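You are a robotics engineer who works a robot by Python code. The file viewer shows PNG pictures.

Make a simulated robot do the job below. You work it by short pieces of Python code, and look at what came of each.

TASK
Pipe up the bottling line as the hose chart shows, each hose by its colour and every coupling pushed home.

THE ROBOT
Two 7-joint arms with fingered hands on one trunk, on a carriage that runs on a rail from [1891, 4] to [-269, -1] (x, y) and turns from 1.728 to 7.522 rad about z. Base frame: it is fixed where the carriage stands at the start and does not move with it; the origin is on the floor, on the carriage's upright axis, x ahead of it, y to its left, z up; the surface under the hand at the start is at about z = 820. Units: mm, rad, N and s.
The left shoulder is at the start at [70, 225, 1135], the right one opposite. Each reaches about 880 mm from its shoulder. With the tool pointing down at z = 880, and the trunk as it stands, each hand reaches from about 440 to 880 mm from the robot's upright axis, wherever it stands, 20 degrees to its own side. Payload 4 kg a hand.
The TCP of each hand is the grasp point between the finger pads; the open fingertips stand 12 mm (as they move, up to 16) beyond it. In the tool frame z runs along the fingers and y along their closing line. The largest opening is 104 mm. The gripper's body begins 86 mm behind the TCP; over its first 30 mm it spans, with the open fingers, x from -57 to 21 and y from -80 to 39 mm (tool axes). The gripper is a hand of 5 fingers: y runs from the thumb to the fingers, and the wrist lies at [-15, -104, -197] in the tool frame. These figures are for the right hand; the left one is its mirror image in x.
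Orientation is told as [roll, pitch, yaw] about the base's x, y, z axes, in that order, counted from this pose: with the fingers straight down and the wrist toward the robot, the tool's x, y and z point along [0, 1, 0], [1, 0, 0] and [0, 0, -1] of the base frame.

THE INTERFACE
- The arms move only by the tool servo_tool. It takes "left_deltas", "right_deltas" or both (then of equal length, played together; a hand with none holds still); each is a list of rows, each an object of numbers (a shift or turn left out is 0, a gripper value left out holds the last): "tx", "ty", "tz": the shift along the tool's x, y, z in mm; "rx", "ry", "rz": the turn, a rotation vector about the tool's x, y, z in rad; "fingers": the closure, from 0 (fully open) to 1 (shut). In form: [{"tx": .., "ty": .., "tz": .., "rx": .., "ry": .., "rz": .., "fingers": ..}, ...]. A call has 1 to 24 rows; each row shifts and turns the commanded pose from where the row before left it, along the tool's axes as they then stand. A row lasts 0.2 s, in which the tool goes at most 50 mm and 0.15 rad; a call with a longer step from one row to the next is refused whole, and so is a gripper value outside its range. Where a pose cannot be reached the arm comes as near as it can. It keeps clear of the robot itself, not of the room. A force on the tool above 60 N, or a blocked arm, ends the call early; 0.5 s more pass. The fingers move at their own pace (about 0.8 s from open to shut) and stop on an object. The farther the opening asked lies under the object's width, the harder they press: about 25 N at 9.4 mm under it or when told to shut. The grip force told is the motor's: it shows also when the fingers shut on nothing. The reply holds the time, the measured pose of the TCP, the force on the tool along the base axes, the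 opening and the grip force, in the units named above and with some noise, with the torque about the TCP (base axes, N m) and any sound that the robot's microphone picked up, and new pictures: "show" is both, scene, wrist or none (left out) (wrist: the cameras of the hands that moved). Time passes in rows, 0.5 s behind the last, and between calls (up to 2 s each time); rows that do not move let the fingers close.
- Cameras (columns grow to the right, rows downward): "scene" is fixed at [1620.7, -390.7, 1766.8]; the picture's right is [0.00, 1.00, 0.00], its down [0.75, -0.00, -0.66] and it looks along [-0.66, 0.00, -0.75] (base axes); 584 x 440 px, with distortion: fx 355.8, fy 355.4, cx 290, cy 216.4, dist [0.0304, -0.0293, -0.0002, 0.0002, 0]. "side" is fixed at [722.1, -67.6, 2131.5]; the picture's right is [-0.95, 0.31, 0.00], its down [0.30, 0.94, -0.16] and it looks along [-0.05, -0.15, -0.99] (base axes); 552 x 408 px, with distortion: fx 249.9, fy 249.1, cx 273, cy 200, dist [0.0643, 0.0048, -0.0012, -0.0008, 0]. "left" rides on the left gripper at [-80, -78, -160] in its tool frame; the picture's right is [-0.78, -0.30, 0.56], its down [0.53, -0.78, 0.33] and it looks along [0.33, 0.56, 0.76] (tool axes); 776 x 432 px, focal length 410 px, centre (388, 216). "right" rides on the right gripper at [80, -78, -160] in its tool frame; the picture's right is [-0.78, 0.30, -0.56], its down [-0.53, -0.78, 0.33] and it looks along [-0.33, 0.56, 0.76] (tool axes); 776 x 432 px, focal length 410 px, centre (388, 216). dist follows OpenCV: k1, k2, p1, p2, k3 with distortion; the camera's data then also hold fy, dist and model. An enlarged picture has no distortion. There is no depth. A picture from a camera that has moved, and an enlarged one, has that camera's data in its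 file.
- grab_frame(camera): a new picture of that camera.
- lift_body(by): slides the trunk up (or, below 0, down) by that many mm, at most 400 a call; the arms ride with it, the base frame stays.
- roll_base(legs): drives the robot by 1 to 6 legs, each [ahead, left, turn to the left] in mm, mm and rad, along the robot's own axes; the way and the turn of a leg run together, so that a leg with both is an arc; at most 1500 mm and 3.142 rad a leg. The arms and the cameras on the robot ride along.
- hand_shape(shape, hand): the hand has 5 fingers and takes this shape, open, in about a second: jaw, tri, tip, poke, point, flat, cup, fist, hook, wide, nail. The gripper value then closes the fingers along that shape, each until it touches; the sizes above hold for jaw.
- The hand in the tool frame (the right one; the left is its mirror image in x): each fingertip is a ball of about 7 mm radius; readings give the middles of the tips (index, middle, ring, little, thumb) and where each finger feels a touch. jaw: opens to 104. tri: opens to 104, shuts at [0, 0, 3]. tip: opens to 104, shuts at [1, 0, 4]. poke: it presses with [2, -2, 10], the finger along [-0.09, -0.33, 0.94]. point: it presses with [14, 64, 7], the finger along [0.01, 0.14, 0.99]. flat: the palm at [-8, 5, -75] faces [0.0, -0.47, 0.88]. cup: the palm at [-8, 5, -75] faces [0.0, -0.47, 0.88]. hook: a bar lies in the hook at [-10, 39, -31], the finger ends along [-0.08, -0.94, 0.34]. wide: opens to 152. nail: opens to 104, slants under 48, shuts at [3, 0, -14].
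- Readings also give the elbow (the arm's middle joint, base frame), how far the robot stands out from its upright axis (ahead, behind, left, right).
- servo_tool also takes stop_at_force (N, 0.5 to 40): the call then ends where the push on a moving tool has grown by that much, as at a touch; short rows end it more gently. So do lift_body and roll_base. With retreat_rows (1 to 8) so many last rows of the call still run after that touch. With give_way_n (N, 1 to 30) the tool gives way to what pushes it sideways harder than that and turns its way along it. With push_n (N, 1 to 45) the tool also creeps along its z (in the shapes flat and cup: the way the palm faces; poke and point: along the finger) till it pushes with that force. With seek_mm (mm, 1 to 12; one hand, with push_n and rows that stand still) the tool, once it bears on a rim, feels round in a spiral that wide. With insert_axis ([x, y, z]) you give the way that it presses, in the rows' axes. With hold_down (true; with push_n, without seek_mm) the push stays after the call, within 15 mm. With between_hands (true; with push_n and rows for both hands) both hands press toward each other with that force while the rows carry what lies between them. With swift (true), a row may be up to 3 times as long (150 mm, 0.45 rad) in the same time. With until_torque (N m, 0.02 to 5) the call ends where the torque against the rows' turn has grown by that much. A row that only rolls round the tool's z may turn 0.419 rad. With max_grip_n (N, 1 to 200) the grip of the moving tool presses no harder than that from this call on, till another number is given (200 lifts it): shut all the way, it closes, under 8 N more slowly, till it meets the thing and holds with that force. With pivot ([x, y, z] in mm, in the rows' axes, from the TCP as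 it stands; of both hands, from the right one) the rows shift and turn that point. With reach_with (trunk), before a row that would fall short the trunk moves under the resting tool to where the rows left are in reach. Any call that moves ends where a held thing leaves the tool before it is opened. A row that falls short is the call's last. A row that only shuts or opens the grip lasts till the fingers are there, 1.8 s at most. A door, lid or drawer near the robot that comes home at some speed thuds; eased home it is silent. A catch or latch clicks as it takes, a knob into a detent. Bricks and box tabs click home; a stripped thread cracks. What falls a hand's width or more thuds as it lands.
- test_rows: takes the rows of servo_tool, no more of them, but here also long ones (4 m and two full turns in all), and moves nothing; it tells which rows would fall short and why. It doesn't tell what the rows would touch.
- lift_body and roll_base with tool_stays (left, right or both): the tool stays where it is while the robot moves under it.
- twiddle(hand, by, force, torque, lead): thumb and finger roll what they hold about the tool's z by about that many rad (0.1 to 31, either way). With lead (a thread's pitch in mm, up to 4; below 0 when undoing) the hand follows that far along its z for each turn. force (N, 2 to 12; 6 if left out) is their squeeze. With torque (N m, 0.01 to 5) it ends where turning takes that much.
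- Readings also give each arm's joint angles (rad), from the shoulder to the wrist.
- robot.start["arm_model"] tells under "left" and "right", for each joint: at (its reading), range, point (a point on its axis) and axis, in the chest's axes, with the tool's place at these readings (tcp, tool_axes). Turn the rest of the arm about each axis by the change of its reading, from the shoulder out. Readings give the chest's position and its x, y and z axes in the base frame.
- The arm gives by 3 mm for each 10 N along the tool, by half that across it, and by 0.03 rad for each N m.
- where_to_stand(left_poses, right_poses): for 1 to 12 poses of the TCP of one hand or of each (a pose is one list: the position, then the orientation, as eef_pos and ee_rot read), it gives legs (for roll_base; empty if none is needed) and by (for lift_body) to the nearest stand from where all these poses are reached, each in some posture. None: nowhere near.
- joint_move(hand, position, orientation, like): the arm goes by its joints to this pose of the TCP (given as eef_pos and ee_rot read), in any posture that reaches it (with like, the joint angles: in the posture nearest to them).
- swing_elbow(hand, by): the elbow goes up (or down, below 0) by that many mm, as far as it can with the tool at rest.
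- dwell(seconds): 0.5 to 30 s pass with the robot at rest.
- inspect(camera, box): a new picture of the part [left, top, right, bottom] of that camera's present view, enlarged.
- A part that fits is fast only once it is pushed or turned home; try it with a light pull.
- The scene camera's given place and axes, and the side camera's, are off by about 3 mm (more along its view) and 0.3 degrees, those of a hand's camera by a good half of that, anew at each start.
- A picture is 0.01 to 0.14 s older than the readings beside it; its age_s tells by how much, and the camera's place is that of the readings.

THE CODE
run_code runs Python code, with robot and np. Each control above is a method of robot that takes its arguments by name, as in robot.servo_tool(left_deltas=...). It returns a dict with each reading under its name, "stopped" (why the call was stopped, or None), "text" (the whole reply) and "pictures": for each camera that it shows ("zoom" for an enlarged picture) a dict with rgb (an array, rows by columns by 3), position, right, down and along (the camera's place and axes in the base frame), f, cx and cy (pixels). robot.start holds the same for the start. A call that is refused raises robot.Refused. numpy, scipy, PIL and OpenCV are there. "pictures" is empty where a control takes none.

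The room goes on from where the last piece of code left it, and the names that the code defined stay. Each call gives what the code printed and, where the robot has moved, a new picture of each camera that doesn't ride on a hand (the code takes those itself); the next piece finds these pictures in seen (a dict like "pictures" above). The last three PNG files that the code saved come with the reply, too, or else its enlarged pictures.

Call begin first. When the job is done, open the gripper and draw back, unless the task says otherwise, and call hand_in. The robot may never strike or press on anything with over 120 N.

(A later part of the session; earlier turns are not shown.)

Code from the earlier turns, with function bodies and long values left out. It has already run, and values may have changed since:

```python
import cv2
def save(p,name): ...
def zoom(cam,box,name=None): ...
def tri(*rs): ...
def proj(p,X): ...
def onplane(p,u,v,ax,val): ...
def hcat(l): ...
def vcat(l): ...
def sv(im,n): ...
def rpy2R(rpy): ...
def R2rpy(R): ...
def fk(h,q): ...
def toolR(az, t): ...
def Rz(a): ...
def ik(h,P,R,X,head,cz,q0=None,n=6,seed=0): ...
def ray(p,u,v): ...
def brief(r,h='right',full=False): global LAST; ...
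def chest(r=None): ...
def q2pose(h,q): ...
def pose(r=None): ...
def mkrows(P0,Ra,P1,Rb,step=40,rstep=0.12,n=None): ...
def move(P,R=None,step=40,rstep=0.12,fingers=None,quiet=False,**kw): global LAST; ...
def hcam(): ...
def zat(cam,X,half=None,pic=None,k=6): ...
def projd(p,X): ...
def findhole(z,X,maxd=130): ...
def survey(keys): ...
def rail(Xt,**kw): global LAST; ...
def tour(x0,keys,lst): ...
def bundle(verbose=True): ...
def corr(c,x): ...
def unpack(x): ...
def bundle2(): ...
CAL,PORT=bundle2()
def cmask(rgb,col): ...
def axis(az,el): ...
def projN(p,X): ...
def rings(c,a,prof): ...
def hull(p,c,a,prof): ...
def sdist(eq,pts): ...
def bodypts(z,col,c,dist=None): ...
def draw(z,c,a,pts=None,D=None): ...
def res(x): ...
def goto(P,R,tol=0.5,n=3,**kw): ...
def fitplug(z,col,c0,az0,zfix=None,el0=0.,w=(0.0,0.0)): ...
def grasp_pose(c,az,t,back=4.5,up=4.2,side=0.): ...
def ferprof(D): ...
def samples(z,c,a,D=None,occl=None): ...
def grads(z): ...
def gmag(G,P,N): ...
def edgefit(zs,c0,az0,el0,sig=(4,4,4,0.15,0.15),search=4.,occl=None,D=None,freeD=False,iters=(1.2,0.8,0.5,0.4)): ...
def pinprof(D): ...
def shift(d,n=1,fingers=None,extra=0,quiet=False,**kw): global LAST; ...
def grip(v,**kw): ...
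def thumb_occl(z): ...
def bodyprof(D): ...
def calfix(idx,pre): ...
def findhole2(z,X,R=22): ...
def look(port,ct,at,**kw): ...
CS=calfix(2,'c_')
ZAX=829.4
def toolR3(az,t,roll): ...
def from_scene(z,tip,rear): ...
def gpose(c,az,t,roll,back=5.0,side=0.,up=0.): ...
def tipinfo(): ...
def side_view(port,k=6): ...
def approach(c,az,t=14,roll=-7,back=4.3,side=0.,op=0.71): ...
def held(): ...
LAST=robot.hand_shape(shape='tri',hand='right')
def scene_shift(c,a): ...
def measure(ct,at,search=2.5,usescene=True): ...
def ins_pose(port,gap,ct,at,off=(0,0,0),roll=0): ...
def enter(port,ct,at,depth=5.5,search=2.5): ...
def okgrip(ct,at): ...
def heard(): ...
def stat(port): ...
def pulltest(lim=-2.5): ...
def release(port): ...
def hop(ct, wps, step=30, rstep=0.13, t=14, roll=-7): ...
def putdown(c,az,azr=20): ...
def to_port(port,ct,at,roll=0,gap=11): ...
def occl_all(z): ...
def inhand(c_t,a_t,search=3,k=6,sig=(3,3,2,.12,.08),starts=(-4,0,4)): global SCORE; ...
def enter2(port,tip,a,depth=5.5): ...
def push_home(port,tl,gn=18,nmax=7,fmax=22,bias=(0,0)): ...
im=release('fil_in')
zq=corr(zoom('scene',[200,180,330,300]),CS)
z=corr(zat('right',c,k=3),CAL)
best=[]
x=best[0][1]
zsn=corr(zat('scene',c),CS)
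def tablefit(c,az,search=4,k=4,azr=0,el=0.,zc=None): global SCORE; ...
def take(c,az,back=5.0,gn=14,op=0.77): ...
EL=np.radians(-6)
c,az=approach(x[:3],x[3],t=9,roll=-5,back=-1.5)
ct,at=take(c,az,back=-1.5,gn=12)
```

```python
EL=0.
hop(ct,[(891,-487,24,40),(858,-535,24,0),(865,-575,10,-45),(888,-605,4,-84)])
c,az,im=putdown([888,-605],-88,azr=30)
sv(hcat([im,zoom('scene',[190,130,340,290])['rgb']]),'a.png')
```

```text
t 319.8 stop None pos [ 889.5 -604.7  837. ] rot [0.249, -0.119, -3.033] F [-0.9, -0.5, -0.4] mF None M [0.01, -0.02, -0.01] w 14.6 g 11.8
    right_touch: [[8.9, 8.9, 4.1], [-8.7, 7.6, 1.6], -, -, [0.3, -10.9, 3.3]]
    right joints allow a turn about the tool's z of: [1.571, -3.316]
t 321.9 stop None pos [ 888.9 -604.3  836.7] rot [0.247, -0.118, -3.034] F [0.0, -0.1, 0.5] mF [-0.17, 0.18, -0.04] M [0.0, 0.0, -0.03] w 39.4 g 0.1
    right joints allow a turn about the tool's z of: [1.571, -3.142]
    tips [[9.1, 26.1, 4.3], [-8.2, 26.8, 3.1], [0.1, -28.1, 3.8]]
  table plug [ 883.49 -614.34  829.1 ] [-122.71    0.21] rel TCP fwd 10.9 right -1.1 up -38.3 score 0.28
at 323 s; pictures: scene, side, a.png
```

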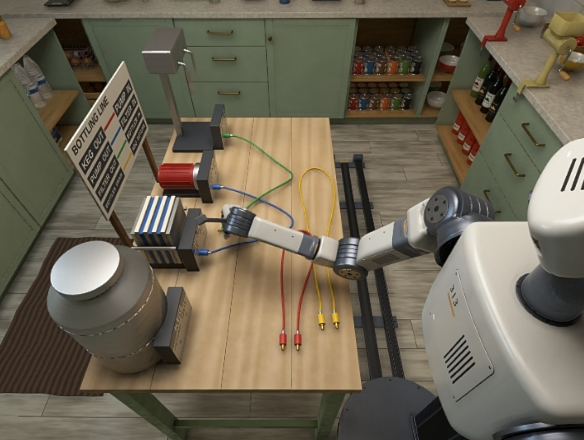

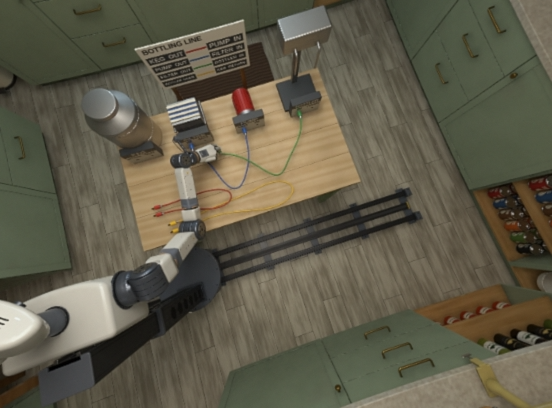

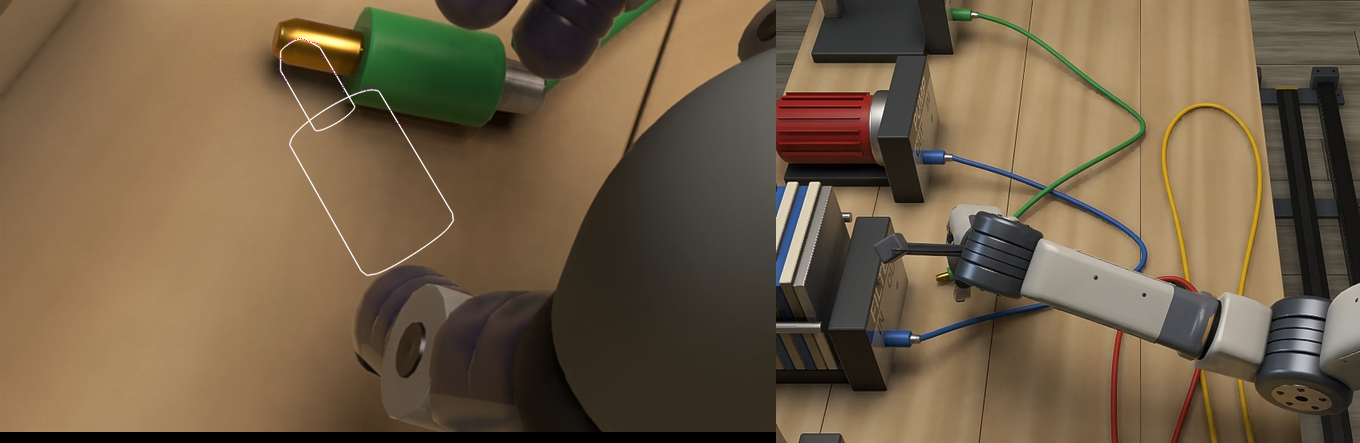

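```python
print(LAST['right_elbow'],LAST['right_joint angles'])
r=brief(robot.swing_elbow(hand='right',by=70));print(LAST['right_elbow'],LAST['right_joint angles'])
move([870,-600,880],toolR3(np.radians(-75),14,-7),quiet=True)
rail(1440)
move([864,-598,875],toolR3(np.radians(-75),14,-7))
c,az,im=tablefit(np.array([864,-607,ZAX]),np.radians(-72),search=8,azr=10,k=3)
if SCORE>0.85: c,az=approach(c,az,back=4.8)
else: sv(im,'a.png')
```

```text
[1063.0, -226.3, 955.3] [0.44, 0.279, 0.136, 1.428, -0.459, -1.44, 1.29]
t 324.8 stop None pos [ 889.  -604.8  867.5] rot [0.247, -0.118, -3.036] F [-0.5, 0.7, -0.8] mF None M [-0.03, -0.02, -0.01] w 39.3 g 0.0
[946.6, -212.1, 1019.4] [0.515, 0.707, -0.44, 1.428, 0.023, -1.543, 1.738]
t 327.1 stop None pos [ 925.4 -600.   882.5] rot [0.244, -0.126, -2.883] F [0.2, -0.1, -0.1] mF None M [0.01, 0.0, -0.01] w 39.3 g 0.0
    base [1435.6, 8.6, -1.563] [1441.8, 3.5, 1240.5]
t 328.0 stop None pos [ 864.1 -598.2  872.3] rot [0.244, -0.124, -2.883] F [0.5, 0.0, -0.2] mF None M [-0.01, 0.01, -0.04] w 39.3 g 0.1
    right joints allow a turn about the tool's z of: [1.396, -1.047]
    q [0.449, 0.853, -0.351, 1.361, 0.169, -1.279, 1.546] elbow [961.8, -185.2, 1040.0] err [-0.1  0.2  2.7]
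  table plug [ 857.37 -614.23  828.01] [-68.57   0.26] rel TCP fwd 12.5 right 12.1 up -44.3 score 1.00
t 328.8 stop None pos [ 856.2 -610.5  862.7] rot [0.242, -0.12, -2.765] F [1.2, 0.6, -0.1] mF None M [-0.01, 0.0, 0.01] w 32.7 g 0.0
    right joints allow a turn about the tool's z of: [1.396, -0.873]
    q [0.456, 0.866, -0.36, 1.295, 0.229, -1.14, 1.433] elbow [963.8, -185.2, 1049.5] err [-0.77  0.67  0.37]
  table plug [ 857.18 -614.7   828.81] [-68.53   0.22] rel TCP fwd 4.3 right 0.6 up -33.9 score 0.99
t 329.9 stop None pos [ 855.7 -610.3  843.3] rot [0.244, -0.12, -2.765] F [1.3, -0.3, 0.6] mF None M [-0.01, -0.02, -0.02] w 27.9 g 0.0
    right joints allow a turn about the tool's z of: [1.222, -0.873]
    q [0.449, 0.841, -0.365, 1.251, 0.202, -1.096, 1.447] elbow [968.0, -184.4, 1040.2] err [-0.46 -0.01 -0.23]
  table plug [ 855.87 -614.64  828.15] [-68.46   0.18] rel TCP fwd 4.1 right 1.4 up -15.1 score 0.99
at 330 s; pictures: scene, side, a.png
```

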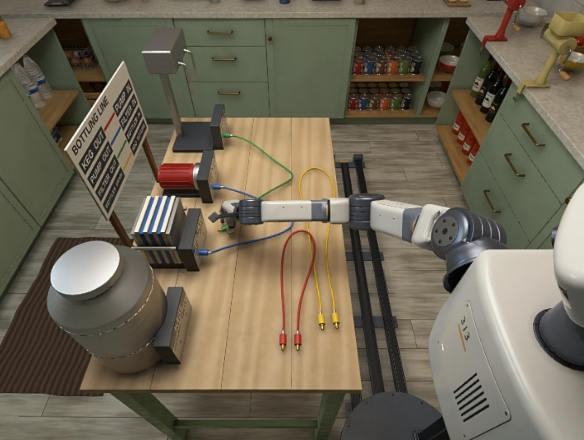

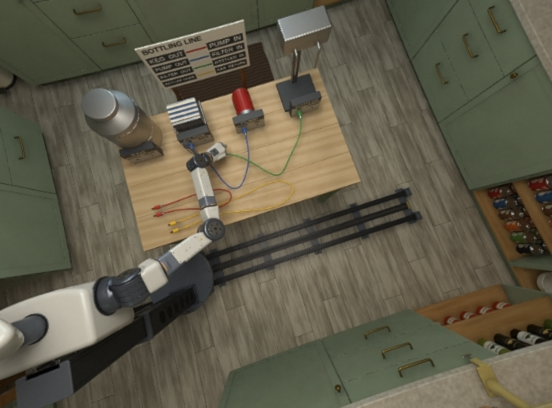

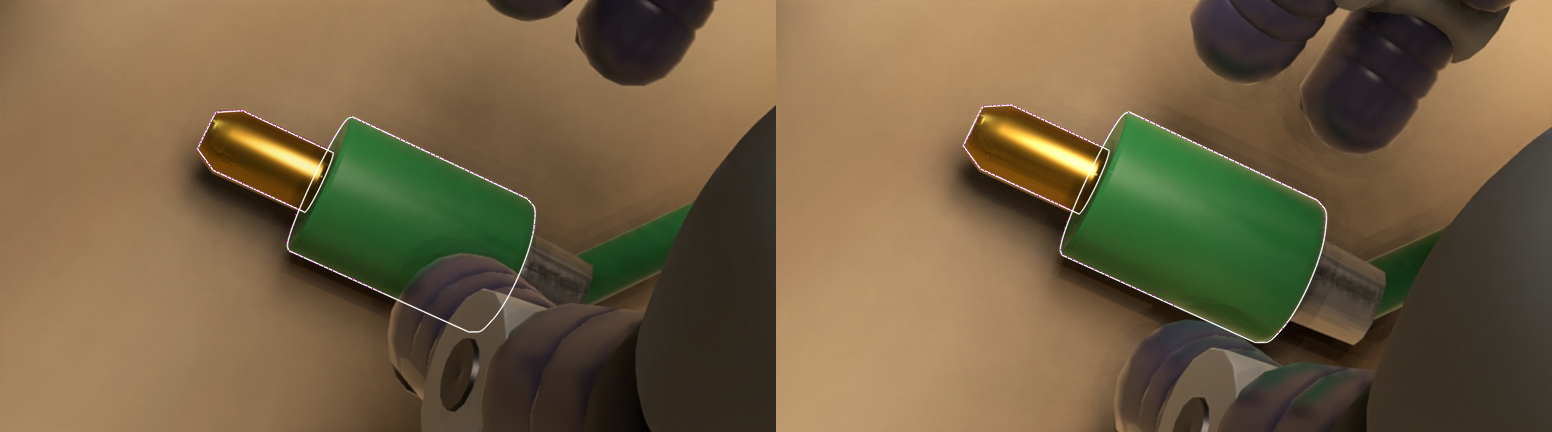

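```python
def plug_in(port,ct,at,roll=10,gap=14):
    to_port(port,ct,at,roll=roll,gap=gap)
    if not held(): return None
    p0=np.arctan2(at[2],at[0])
    ct,at,tip,a,im=measure(ct,at,3);sv(im,'c.png')
    if SCORE<0.72 or abs(np.arctan2(at[2],at[0])-p0)>np.radians(7): print('unsure fit');return ct,at,tip,a,None
    tl,d=enter2(port,tip,a)
    if d[1]<-2.5: push_home(port,tl)
    else: sv(side_view(port),'a.png')
    return ct,at,tip,a,tl
ct,at=take(c,az,back=4.8,gn=14)
if okgrip(ct,at): res_=plug_in('fil_out',ct,at)
```

```text
table plug [ 856.16 -614.73  829.36] [-68.24   0.44] rel TCP fwd 5.9 right -0.3 up -13.0 score 0.99
t 331.1 stop None pos [ 853.5 -609.4  842.7] rot [0.244, -0.122, -2.767] F [-0.1, -0.2, 0.1] mF [0.17, -0.07, -0.28] M [0.02, -0.01, -0.01] w 26.5 g 0.1
    right joints allow a turn about the tool's z of: [1.396, -0.873]
    tips [[9.2, 18.1, 4.2], [-7.9, 19.7, 3.3], [1.2, -19.0, 2.1]]
    tips z (idx,mid,thumb) [835.11 832.16 829.39] touch [None, None, None, None, [-5.0, -22.5, 12.2]]
  table plug [ 856.21 -614.96  828.56] [-68.32   0.22] rel TCP fwd 6.4 right -2.2 up -6.0 score 0.99
  table plug [ 856.8  -614.54  828.87] [-68.29   0.34] rel TCP fwd 4.8 right -2.6 up -6.6 score 0.99
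t 335.0 stop None pos [ 853.4 -612.   834. ] rot [0.244, -0.122, -2.767] F [0.1, -0.1, 2.5] mF [0.56, 0.5, 2.64] M [0.01, -0.01, 0.0] w 16.5 g 10.1
    right_touch: [[7.5, 10.3, 5.0], [-8.6, 10.3, 2.8], -, -, [-0.4, -8.8, 3.2]]
    right joints allow a turn about the tool's z of: [1.222, -0.873]
    tips [[7.9, 14.8, 3.8], [-8.9, 14.7, 3.8], [0.0, -13.6, 1.9]]
    tips z (idx,mid,thumb) [834.04 829.99 830.51] touch [[7.5, 10.3, 5.0], [-8.6, 10.3, 2.8], None, None, [-0.4, -8.8, 3.2]]
  plug c [ 854.69 -615.25  829.35] az,el [-70.85   0.26] tool c [ 2.28 -0.57  5.32] pitch/yaw in tool 14.0 2.3 tip [ 864.53 -643.59  829.49] score 0.95
  grip: fwd 3.5 down 4.6
t 336.5 stop None pos [ 902.9 -630.7  867.1] rot [0.254, 0.177, -3.102] F [-0.4, 0.3, -0.1] mF None M [-0.05, 0.0, 0.03] w 16.6 g 9.9
    right_touch: [[9.2, 9.3, 4.2], [-8.4, 10.2, 2.6], -, -, [-1.7, -8.1, 3.3]]
    right joints allow a turn about the tool's z of: [0.873, -1.396]
  plug c [ 905.97 -633.62  861.79] az,el [-87.34  -0.74] tool c [ 1.5  -1.97  6.32] pitch/yaw in tool 15.3 -0.3 tip [ 907.36 -663.59  861.41] score 0.94
  scene shift [ 0.27 -0.56 -0.05] score 1.00 -> tip [ 907.61 -664.05  861.39]
  residual [-0.65 -0.96 -0.36]
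t 339.1 stop None pos [ 901.8 -648.9  871. ] rot [0.263, 0.176, -3.14] F [-0.3, 1.8, 0.3] mF [-0.06, 2.66, 0.26] M [0.01, -0.04, 0.01] w 14.9 g 14.4
    right_touch: [[9.2, 8.7, 4.0], [-9.0, 9.7, 3.0], -, -, [-0.6, -8.8, 2.8]]
    right joints allow a turn about the tool's z of: [0.698, -1.396]
  tip now [-0.36 -4.74  1.65]
  push tip [  1.73 -10.25  -0.98] F [-0.57  3.62  1.17] w 15.1 g 17.9 []
  push tip [  0.14 -10.34  -0.05] F [-0.07  6.3   1.15] w 15.1 g 18.2 []
  push tip [ -0.43 -13.74   1.16] F [ 0.28 11.94  0.48] w 14.3 g 18.0 []
  push tip [ -0.09 -14.35   0.46] F [ 1.05 15.14  1.48] w 14.1 g 18.3 []
  push tip [ -0.19 -18.35   1.76] F [ 1.18 15.12  2.09] w 14.2 g 18.6 ['heard: snap']
at 344 s; pictures: scene, side, b.png, c.png, a.png
```

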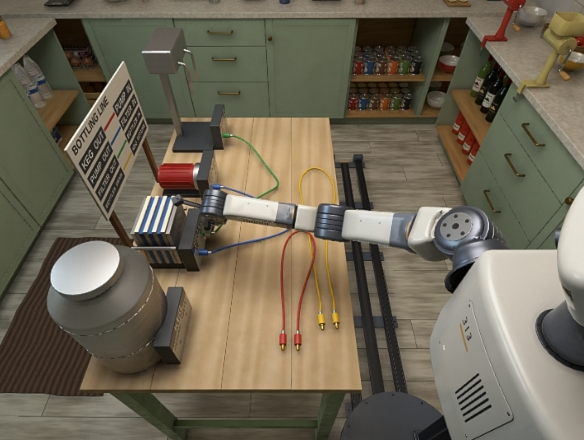

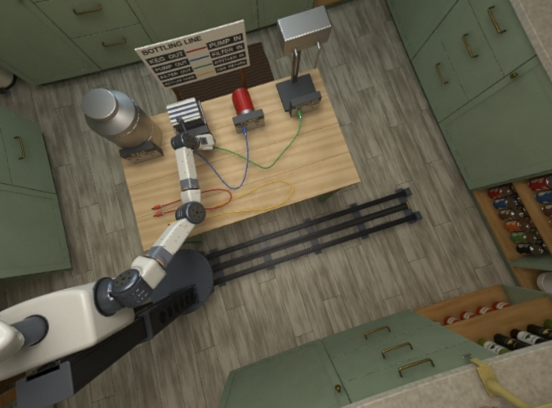

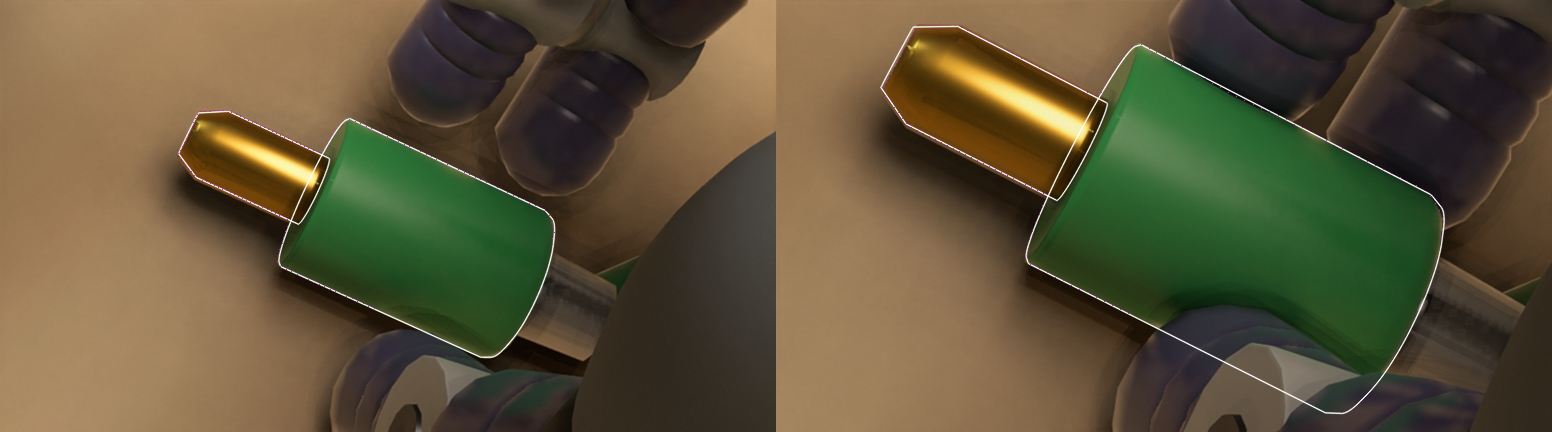

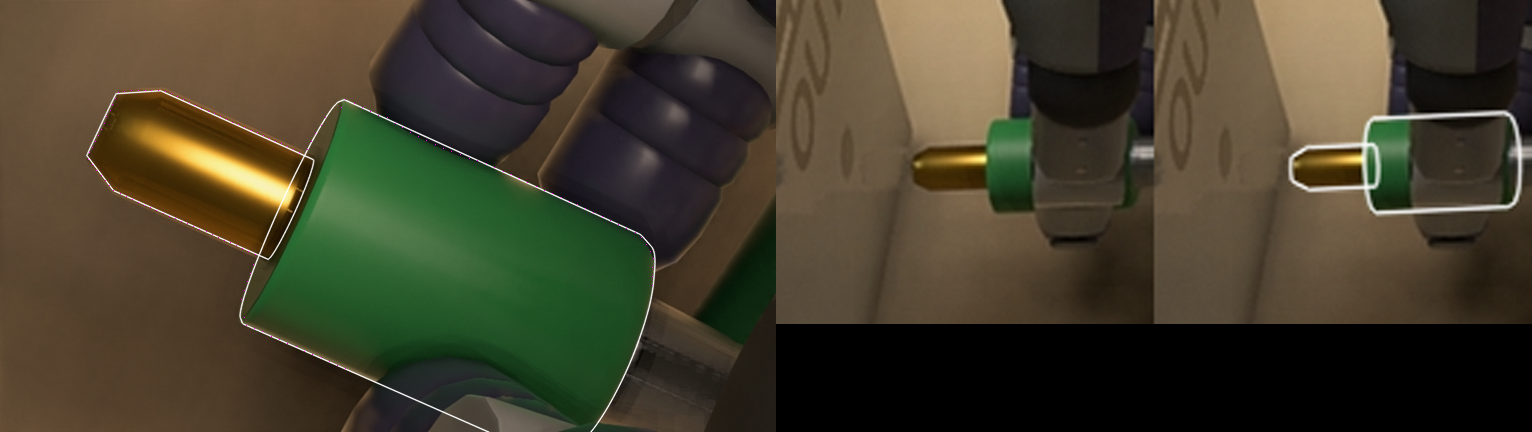

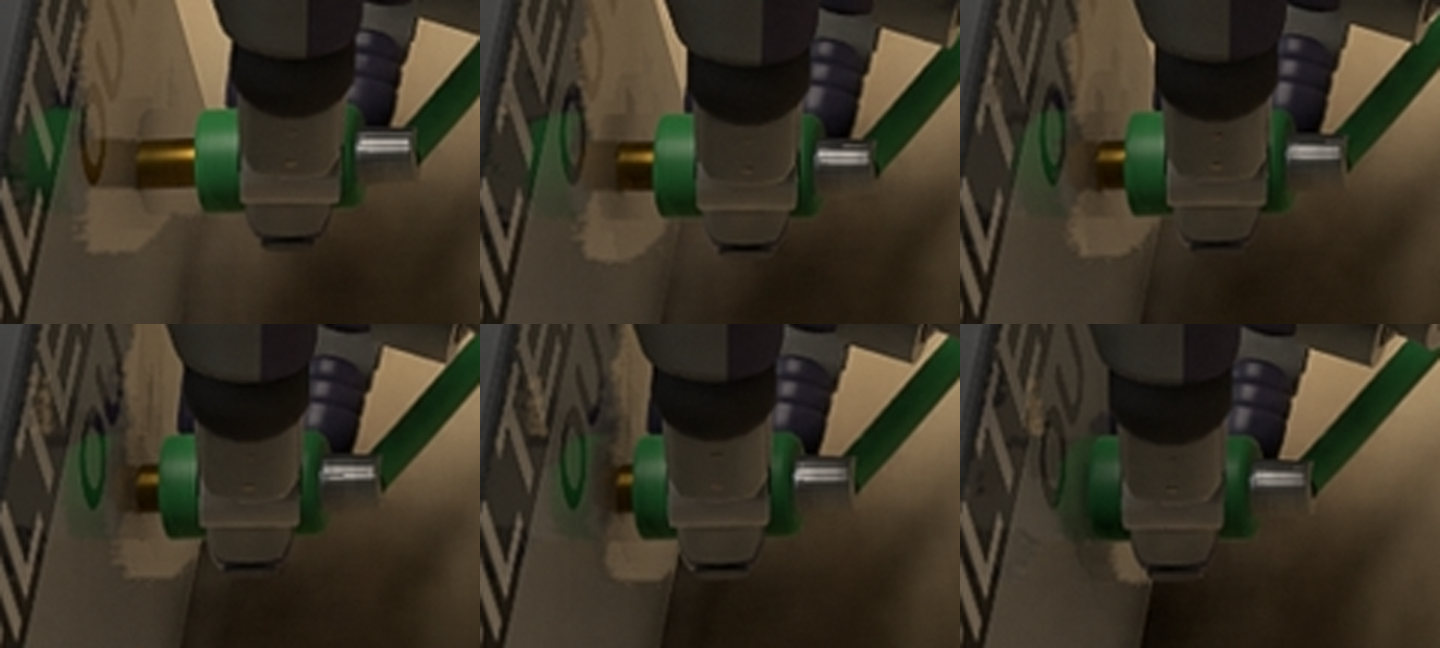

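```python
def release(port):
    pulltest()
    grip(0.70)
    shift([0,3,20],n=2,stop_at_force=6,quiet=True)
    shift([0,44,55],n=3)
    return hcat([side_view(port),zat('right',PORT[port]+[0,20,0],k=4)['rgb']])
im=release('fil_out')
move([1000,-500,980],toolR3(np.radians(-45),14,-7),quiet=True)
rail(1600)
move([1235,-415,900],toolR3(0,14,-7))
zq=corr(zoom('scene',[170,110,400,370]),CS)
sv(vcat([im,cv2.resize(zq['rgb'],None,fx=2,fy=2,interpolation=cv2.INTER_CUBIC)]),'a.png')
```

```text
pull [903.9, -661.8, 870.6] [-0.89, 8.62, 1.11] []
    pull [903.6, -660.9, 870.3] [-1.79, 1.42, 1.17] []
    pull [903.3, -660.1, 870.4] [-1.39, -2.19, 2.01] []
    pull [903.1, -659.8, 870.3] [-0.03, -4.03, 2.18] []
t 349.6 stop None pos [ 903.2 -660.1  870.4] rot [0.274, 0.178, -3.133] F [-0.2, -0.3, -0.6] mF [0.1, -0.52, 0.17] M [0.01, 0.0, 0.0] w 30.8 g 0.1
    right joints allow a turn about the tool's z of: [0.524, -1.396]
    tips [[7.9, 22.4, 3.8], [-9.0, 22.9, 4.6], [0.6, -23.9, 3.7]]
t 352.3 stop None pos [ 903.8 -611.6  944.6] rot [0.266, 0.177, 3.139] F [0.2, 1.1, 0.6] mF None M [0.0, 0.01, 0.01] w 30.8 g 0.1
    right joints allow a turn about the tool's z of: [1.222, -2.793]
t 356.4 stop None pos [1161.1 -499.3  979.2] rot [0.248, -0.124, -2.356] F [-0.9, -0.3, -0.2] mF None M [0.01, 0.01, 0.02] w 30.8 g 0.0
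    base [1603.7, 4.5, -1.563] [1601.2, 4.1, 1241.7]
t 358.3 stop None pos [1235.3 -415.3  901. ] rot [0.241, -0.127, -1.573] F [0.1, 0.8, -0.3] mF None M [0.02, 0.06, 0.02] w 30.8 g 0.0
    right joints allow a turn about the tool's z of: [2.269, -0.175]
    q [-0.791, 1.196, 0.382, 2.171, 0.871, -0.588, 0.644] elbow [1059.2, 2.6, 1145.4] err [-0.3  0.3 -1. ]
at 358 s; pictures: scene, side, a.png
```

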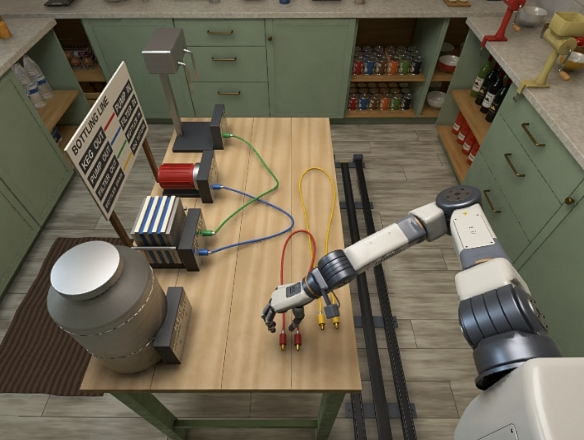

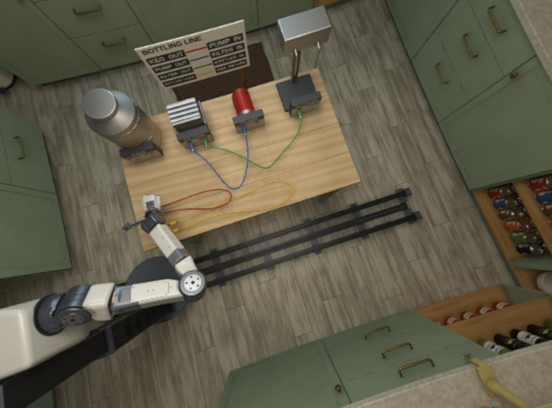

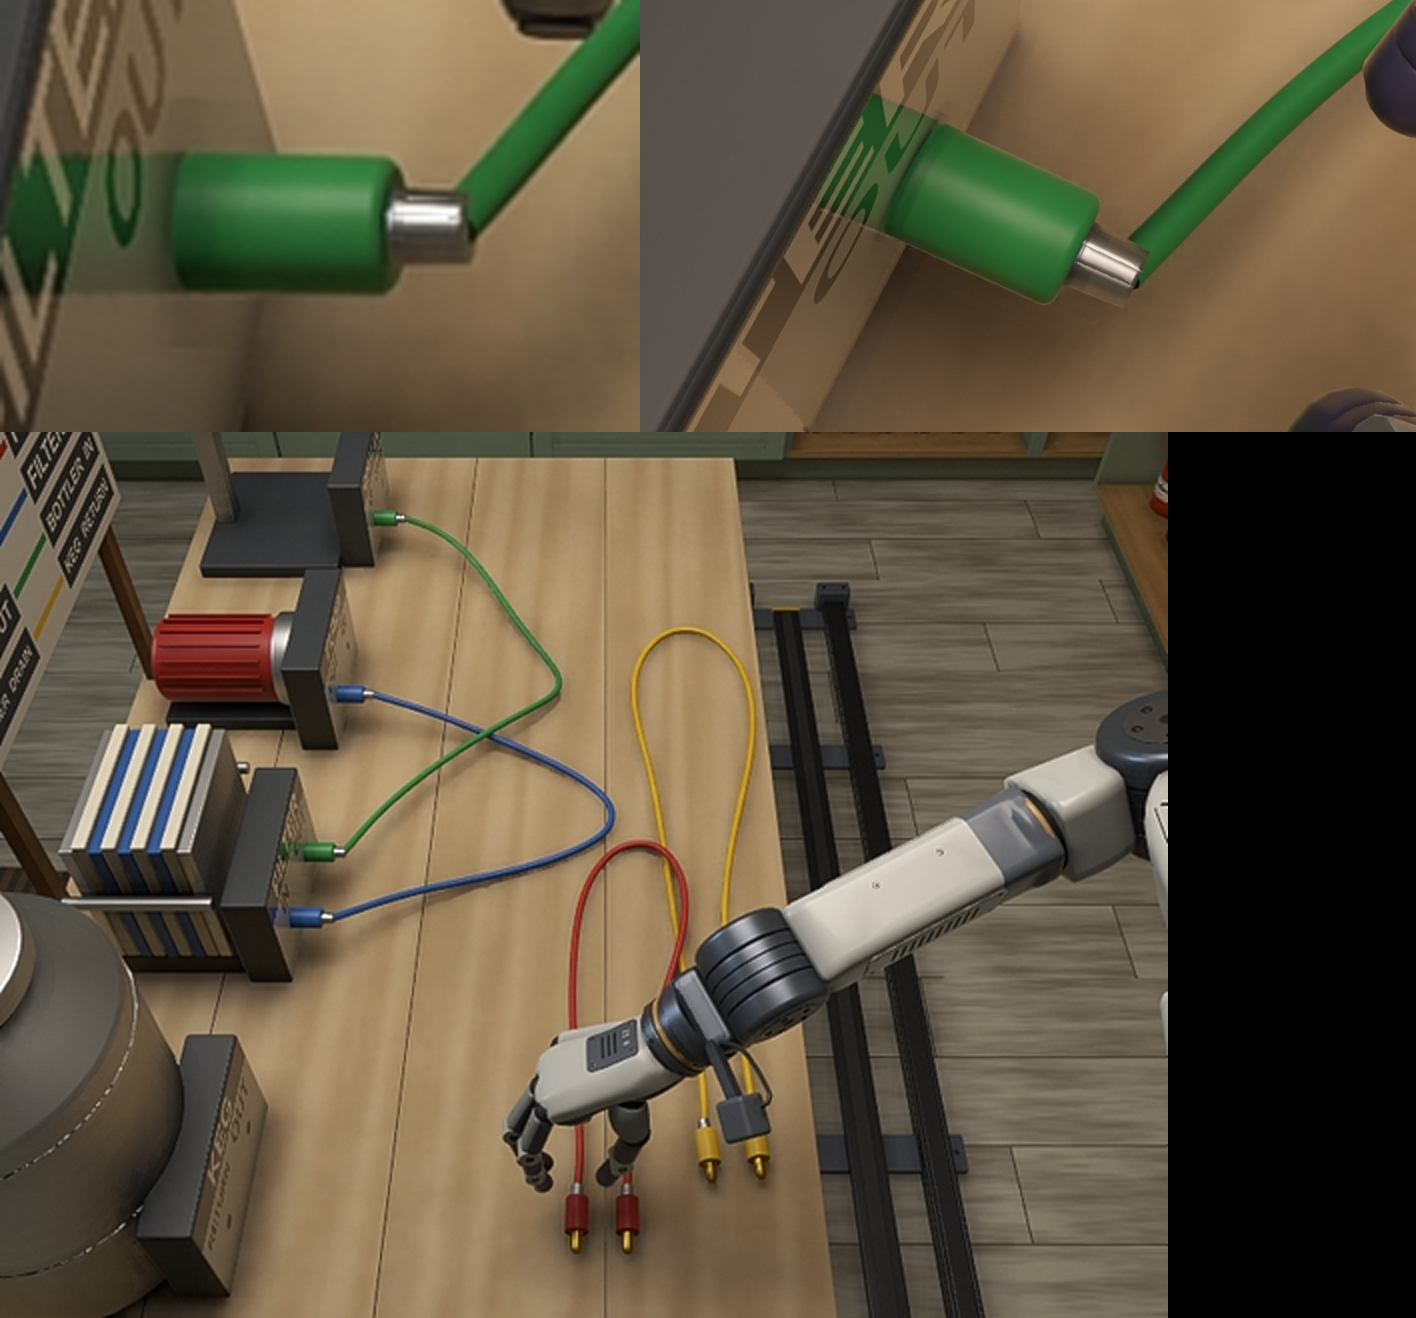

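```python
q=[0.5,0.8,-0.5,1.4,0.3,-1.3,1.5]
for X,hd in [(1190,270),(1150,280),(1230,270)]:
    for P,a,ro in [([1060,-545,833],-45,-7),([950,-570,930],-80,0),([614,-640,868],-90,10)]:
        s=ik('right',P,toolR3(np.radians(a),14,ro),X,np.radians(hd),1240,q0=q,n=1);print(X,hd,P,s[0] if s else None)
c,az,im=tablefit(np.array([1238,-416.5,ZAX]),np.radians(-1),search=6);sv(im,'a.png')
```

```text
1190 270 [1060, -545, 833] (np.float64(0.38398645082124006), array([ 0.37,  0.32, -0.8 ,  1.82, -0.28, -1.62,  1.59]), array([ 872.04, -202.09,  940.17]))
1190 270 [950, -570, 930] (np.float64(0.23357664313157067), array([ 1.41,  0.68, -1.73,  1.79,  0.85, -1.77,  2.63]), array([ 767.43, -343.46, 1193.39]))
1190 270 [614, -640, 868] (np.float64(0.7200763374631209), array([ 0.89,  0.86, -0.8 ,  0.96,  0.62, -1.29,  1.71]), array([ 717.69, -260.67, 1104.08]))
1150 280 [1060, -545, 833] (np.float64(0.3060195285614873), array([ 0.26,  0.34, -0.68,  1.9 , -0.35, -1.7 ,  1.63]), array([ 856.89, -223.79,  930.84]))
1150 280 [950, -570, 930] (np.float64(0.17694624646320078), array([ 1.42,  0.83, -1.76,  1.91,  0.9 , -1.83,  2.77]), array([ 749.69, -387.05, 1198.91]))
1150 280 [614, -640, 868] (np.float64(0.6516654525662002), array([ 0.55,  1.09, -0.55,  1.24,  0.66, -1.36,  1.86]), array([ 666.54, -259.61, 1106.17]))
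1230 270 [1060, -545, 833] (np.float64(0.4195205435341949), array([ 0.38,  0.45, -0.8 ,  1.87, -0.19, -1.59,  1.63]), array([ 871.55, -198.66,  954.29]))
1230 270 [950, -570, 930] (np.float64(0.11237372638577514), array([ 1.07,  0.76, -1.28,  1.81,  0.59, -1.89,  2.36]), array([ 784.22, -300.02, 1120.26]))
1230 270 [614, -640, 868] (np.float64(0.7609950857358073), array([ 0.91,  0.82, -0.69,  0.8 ,  0.57, -1.22,  1.56]), array([ 764.92, -269.22, 1103.38]))
  table plug [1241.77 -414.77  828.8 ] [-0.07  0.43] rel TCP fwd 6.5 right -0.5 up -72.2 score 1.00
at 358 s; pictures: a.png
```

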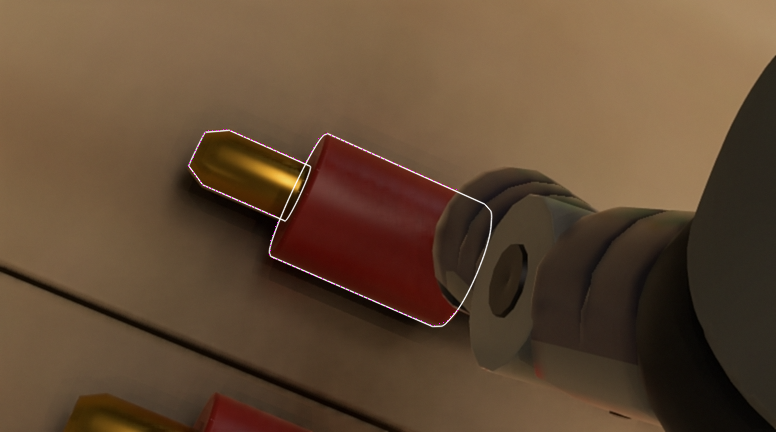

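```python
c,az=approach(c,az,back=4.5,side=0.5,op=0.73)
ct,at=take(c,az,back=4.3,gn=12)
if okgrip(ct,at):
    hop(ct,[(1240,-420,6,-2),(1180,-520,8,-30),(1085,-575,4,-55)])
    c,az,im=putdown([1085,-575],-50,azr=20)
    sv(hcat([im,zoom('scene',[190,190,380,370])['rgb']]),'a.png')
```

```text
t 359.2 stop None pos [1238.6 -415.7  860.9] rot [0.25, -0.117, -1.565] F [-0.5, 0.5, 0.0] mF None M [-0.02, 0.0, 0.01] w 28.2 g 0.1
    right joints allow a turn about the tool's z of: [1.571, -0.175]
    q [-0.682, 1.19, 0.187, 2.093, 0.81, -0.51, 0.654] elbow [1060.7, -9.4, 1136.1] err [-1.33  0.24  2.17]
  table plug [1241.14 -414.65  828.81] [-0.1   0.51] rel TCP fwd 2.5 right -1.0 up -32.1 score 1.00
t 360.3 stop None pos [1235.9 -415.3  844.2] rot [0.24, -0.117, -1.573] F [0.8, -0.4, 0.1] mF None M [0.0, 0.03, -0.01] w 28.9 g 0.0
    right joints allow a turn about the tool's z of: [1.571, -0.175]
    q [-0.628, 1.155, 0.115, 2.059, 0.764, -0.503, 0.649] elbow [1066.0, -5.1, 1120.1] err [ 0.74 -0.05 -1.13]
  table plug [1241.31 -413.94  828.93] [-0.14  0.34] rel TCP fwd 5.4 right -1.4 up -15.3 score 1.00
t 361.3 stop None pos [1235.8 -415.2  844.2] rot [0.241, -0.115, -1.575] F [-0.4, 0.4, 0.8] mF [0.02, -0.2, 0.03] M [0.01, 0.03, 0.01] w 26.2 g 0.1
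    right joints allow a turn about the tool's z of: [1.571, -0.175]
    tips [[9.2, 19.0, 4.0], [-9.0, 18.7, 4.0], [-0.8, -18.7, 2.9]]
    tips z (idx,mid,thumb) [835.7  831.35 829.94] touch [None, None, None, None, [-5.9, -21.1, 12.2]]
  table plug [1241.2  -415.62  829.08] [0.12 0.66] rel TCP fwd 5.1 right 1.1 up -6.1 score 1.00
  table plug [1241.02 -415.57  829.39] [0.22 0.61] rel TCP fwd 4.0 right 0.6 up -5.0 score 1.00
t 364.9 stop None pos [1237.1 -414.7  834.5] rot [0.241, -0.115, -1.575] F [-0.7, 0.2, 1.5] mF [-0.25, 0.29, 2.14] M [0.0, -0.02, 0.05] w 13.4 g 8.1
    right_touch: [[7.5, 8.3, 4.3], [-7.9, 8.0, 3.1], -, -, [-0.1, -11.9, 4.2]]
    right joints allow a turn about the tool's z of: [1.571, -0.175]
    tips [[8.3, 13.9, 3.9], [-7.7, 12.8, 4.3], [0.0, -15.7, 3.2]]
    tips z (idx,mid,thumb) [834.3  829.99 829.61] touch [[7.5, 8.3, 4.3], [-7.9, 8.0, 3.1], None, None, [-0.1, -11.9, 4.2]]
  plug c [1241.01 -413.53  830.12] az,el [-0.39 -0.04] tool c [ 2.79 -1.68  5.03] pitch/yaw in tool 13.9 0.1 tip [1271.01 -413.74  830.1 ] score 0.95
  grip: fwd 3.9 down 4.2
t 367.2 stop None pos [1081.2 -573.6  837. ] rot [0.25, -0.12, -2.53] F [0.3, -0.4, 0.3] mF None M [0.02, -0.01, 0.02] w 13.9 g 8.8
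    right_touch: [[8.5, 8.2, 4.5], [-9.3, 8.1, 3.0], -, -, [0.7, -9.7, 3.2]]
    right joints allow a turn about the tool's z of: [2.269, -0.873]
t 369.3 stop None pos [1082.  -571.8  838.4] rot [0.25, -0.122, -2.53] F [0.3, 0.7, 0.7] mF [-0.03, -0.01, -0.19] M [-0.01, -0.01, -0.02] w 39.7 g 0.0
    right joints allow a turn about the tool's z of: [2.269, -0.873]
    tips [[8.6, 27.7, 5.2], [-8.8, 27.7, 4.0], [0.5, -28.2, 3.0]]
  table plug [1087.06 -574.43  828.66] [-44.8    0.23] rel TCP fwd 6.4 right -1.0 up -41.0 score 1.00
at 370 s; pictures: scene, side, b.png, a.png
```

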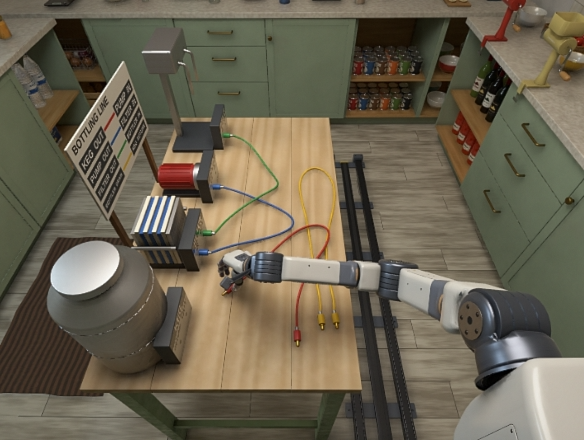

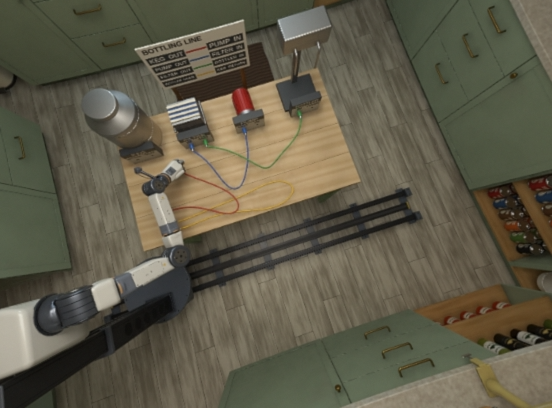

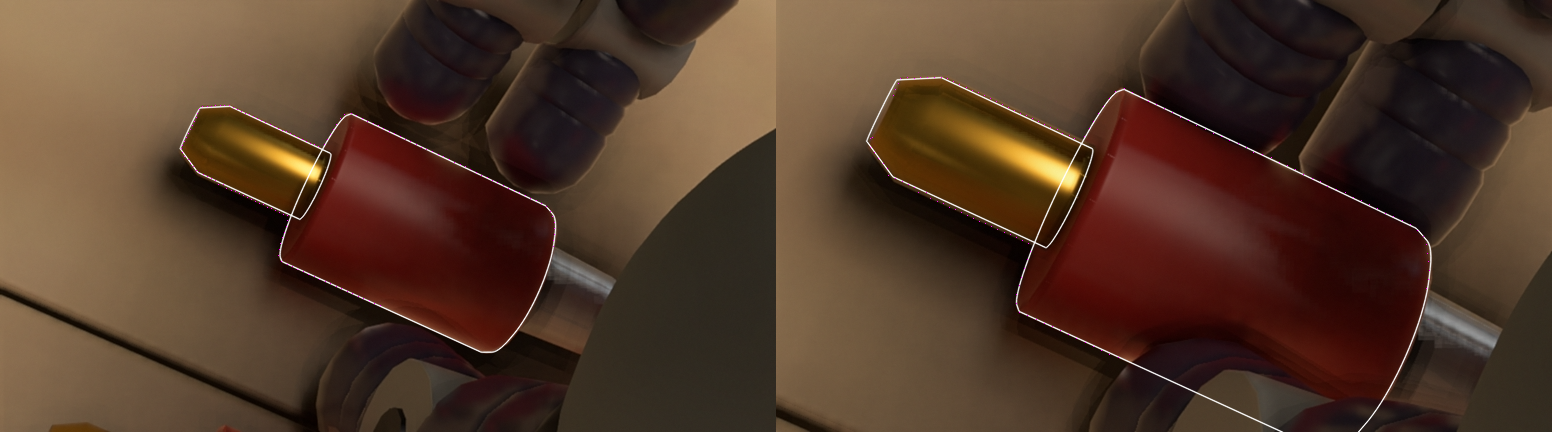

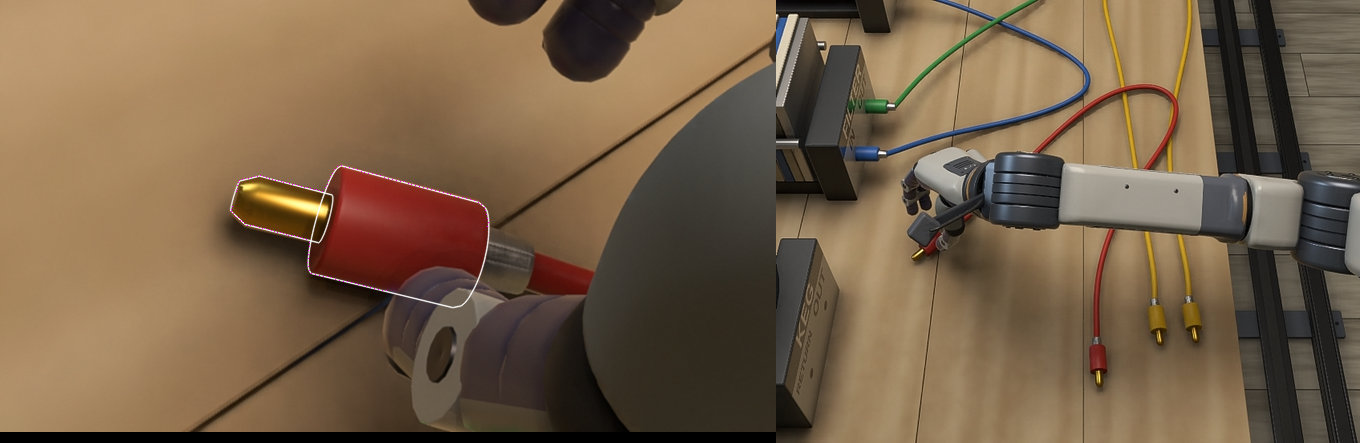

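```python
move([1083,-571,900],toolR3(az,14,-7))
rail(1200,tool_stays='right');print(LAST['right_joint angles'],LAST['right_elbow'])
if LAST['right_elbow'][2]<1060:
    brief(robot.swing_elbow(hand='right',by=float(1070-LAST['right_elbow'][2])));print(LAST['right_joint angles'],LAST['right_elbow'])
def path_rows(P,R,wps,step=40,rstep=0.13):
    rows=[]
    for Pn,Rn in wps:
        rows+=mkrows(P,R,np.array(Pn,float),Rn,step,rstep);P,R=np.array(Pn,float),Rn
    return rows
G,RG=gpose(c,az,14,-7)
ctn=np.array([3.,-1.5,5.]);atn=np.array([np.cos(.244),0,np.sin(.244)])
Pp,Rp=ins_pose('pump_in',14,ctn,atn,roll=10)
W=[(G+[-5,0,30],RG),([1000,-590,925],toolR3(np.radians(-58),14,0)),([860,-605,940],toolR3(np.radians(-78),14,5)),([690,-615,915],toolR3(np.radians(-90),14,10)),(Pp+[0,3,12],Rp),(Pp,Rp)]
rows=path_rows(*pose(),[(G,RG)]+W);print(len(rows));print(robot.test_rows(right_deltas=rows)['text'])
```

```text
t 371.1 stop None pos [1084.8 -572.4  900.6] rot [0.245, -0.125, -2.354] F [0.0, -0.8, 0.0] mF None M [-0.01, -0.01, -0.02] w 39.6 g 0.0
    right joints allow a turn about the tool's z of: [2.618, -2.618]
    q [0.154, 0.819, 0.028, 1.649, 0.391, -1.115, 0.949] elbow [1129.5, -122.1, 1016.8] err [-1.8  1.4 -0.6]
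t 379.8 stop None pos [1083.5 -571.6  898.9] rot [0.245, -0.126, -2.357] F [0.5, 0.2, -0.3] mF None M [0.01, -0.04, -0.01] w 39.6 g 0.0
    base [1199.6, 2.2, -1.569] [1201.3, 2.3, 1241.7]
[0.417, 0.15, -0.63, 1.827, -0.36, -1.703, 1.358] [936.6, -220.0, 940.4]
t 381.4 stop None pos [1082.8 -571.   899.3] rot [0.245, -0.126, -2.359] F [0.5, -0.1, 0.0] mF None M [0.03, 0.03, -0.02] w 39.8 g 0.0
[0.962, 0.499, -1.354, 1.826, 0.237, -1.742, 2.026] [827.3, -325.6, 1069.2]
19
every row is in reach
right fingertips at the last pose, as now bent (base frame): [[588.0, -640.0, 862.0], [590.0, -623.0, 858.0], [613.0, -593.0, 916.0], [613.0, -581.0, 920.0], [643.0, -631.0, 870.0]]
at 381 s; pictures: scene, side
```

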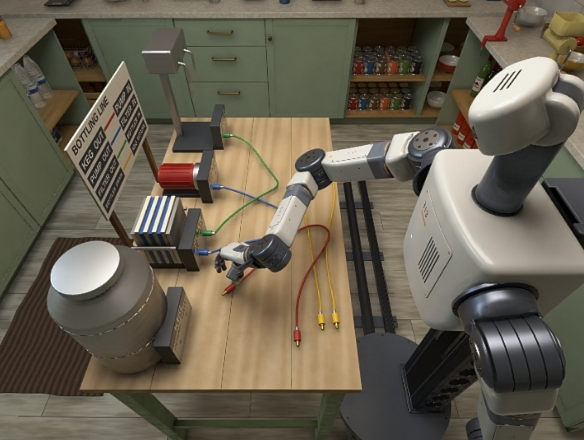

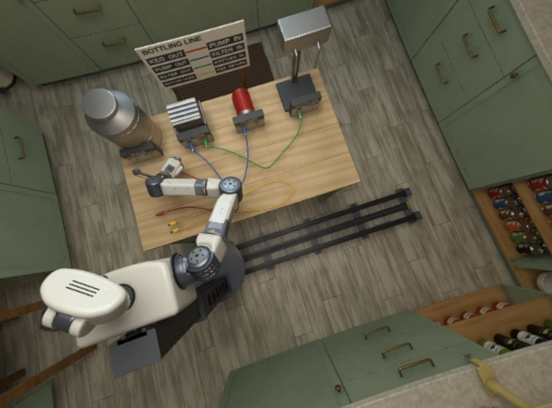

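```python
c,az=approach(c,az,back=4.8)
ct,at=take(c,az,back=4.8,gn=14)
okgrip(ct,at)
```

```text
t 382.1 stop None pos [1084.3 -572.3  864. ] rot [0.248, -0.125, -2.351] F [0.5, 0.7, -0.2] mF None M [0.01, -0.03, 0.01] w 31.6 g 5.2
    right joints allow a turn about the tool's z of: [1.222, -6.283]
    q [0.925, 0.49, -1.398, 1.766, 0.195, -1.67, 2.058] elbow [833.5, -317.9, 1058.8] err [-0.79  1.11 -0.93]
  table plug [1087.03 -575.74  828.68] [-44.7    0.32] rel TCP fwd 4.4 right 0.5 up -35.3 score 1.00
t 384.2 stop None pos [1083.  -571.4  844. ] rot [0.237, -0.119, -2.35] F [0.0, 0.2, 0.0] mF None M [0.01, 0.01, 0.01] w 29.6 g 0.0
    right joints allow a turn about the tool's z of: [1.222, -6.283]
    q [0.899, 0.483, -1.403, 1.726, 0.176, -1.632, 2.063] elbow [835.6, -314.2, 1053.2] err [ 0.48 -1.11 -0.93]
  table plug [1087.27 -575.37  828.91] [-44.74   0.52] rel TCP fwd 5.8 right -0.2 up -15.1 score 1.00
t 385.4 stop None pos [1083.  -571.4  844. ] rot [0.237, -0.119, -2.35] F [-0.3, -0.9, 0.3] mF [0.02, 0.08, -0.13] M [-0.02, 0.0, -0.02] w 23.5 g 0.0
    right joints allow a turn about the tool's z of: [1.222, -6.283]
    tips [[8.2, 15.0, 2.8], [-9.2, 15.9, 2.4], [0.5, -12.3, 1.8]]
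t 387.8 stop stopped in row 8 (right hand): the force on the tool changed by as much as was asked; the commanded pose now lies on the row's line, as far along as the tool got pos [1083.4 -572.3  835.8] rot [0.237, -0.118, -2.35] F [-0.6, -0.4, 1.6] mF None M [0.05, -0.04, -0.02] w 22.3 g 0.0
    right_touch: [-, -, -, -, [-5.8, -21.4, 11.4]]
    right joints allow a turn about the tool's z of: [1.396, -6.283]
    stopped in row 8 (right hand): the force on the tool changed by as much as was asked; the commanded pose now lies on the row's line, as far along as the tool got
    tips z (idx,mid,thumb) [836.55 832.69 830.61] touch [None, None, None, None, [-5.8, -21.4, 11.4]]
  table plug [1086.56 -574.79  829.16] [-44.37   0.41] rel TCP fwd 4.0 right -0.4 up -6.6 score 1.00
  table plug [1087.24 -574.71  828.6 ] [-44.36   0.35] rel TCP fwd 5.1 right -1.2 up -6.3 score 1.00
t 389.3 stop None pos [1082.5 -571.9  834.5] rot [0.24, -0.118, -2.351] F [0.7, 0.7, 1.0] mF [0.05, 0.1, 1.84] M [-0.01, -0.03, 0.01] w 13.2 g 12.1
    right_touch: [[8.5, 7.9, 5.7], [-8.3, 8.5, 3.4], -, -, [-0.1, -10.1, 3.9]]
    right joints allow a turn about the tool's z of: [1.396, -6.283]
    tips [[8.2, 12.8, 3.9], [-8.0, 13.9, 3.8], [-0.2, -14.5, 2.8]]
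    tips z (idx,mid,thumb) [834.18 830.58 830.04] touch [[8.5, 7.9, 5.7], [-8.3, 8.5, 3.4], None, None, [-0.1, -10.1, 3.9]]
  plug c [1087.17 -575.04  829.23] az,el [-43.08   0.05] tool c [ 4.15 -1.67  6.27] pitch/yaw in tool 13.5 -1.6 tip [1109.08 -595.53  829.26] score 0.94
  grip: fwd 5.5 down 5.1
at 389 s; pictures: scene, side, a.png, b.png
```

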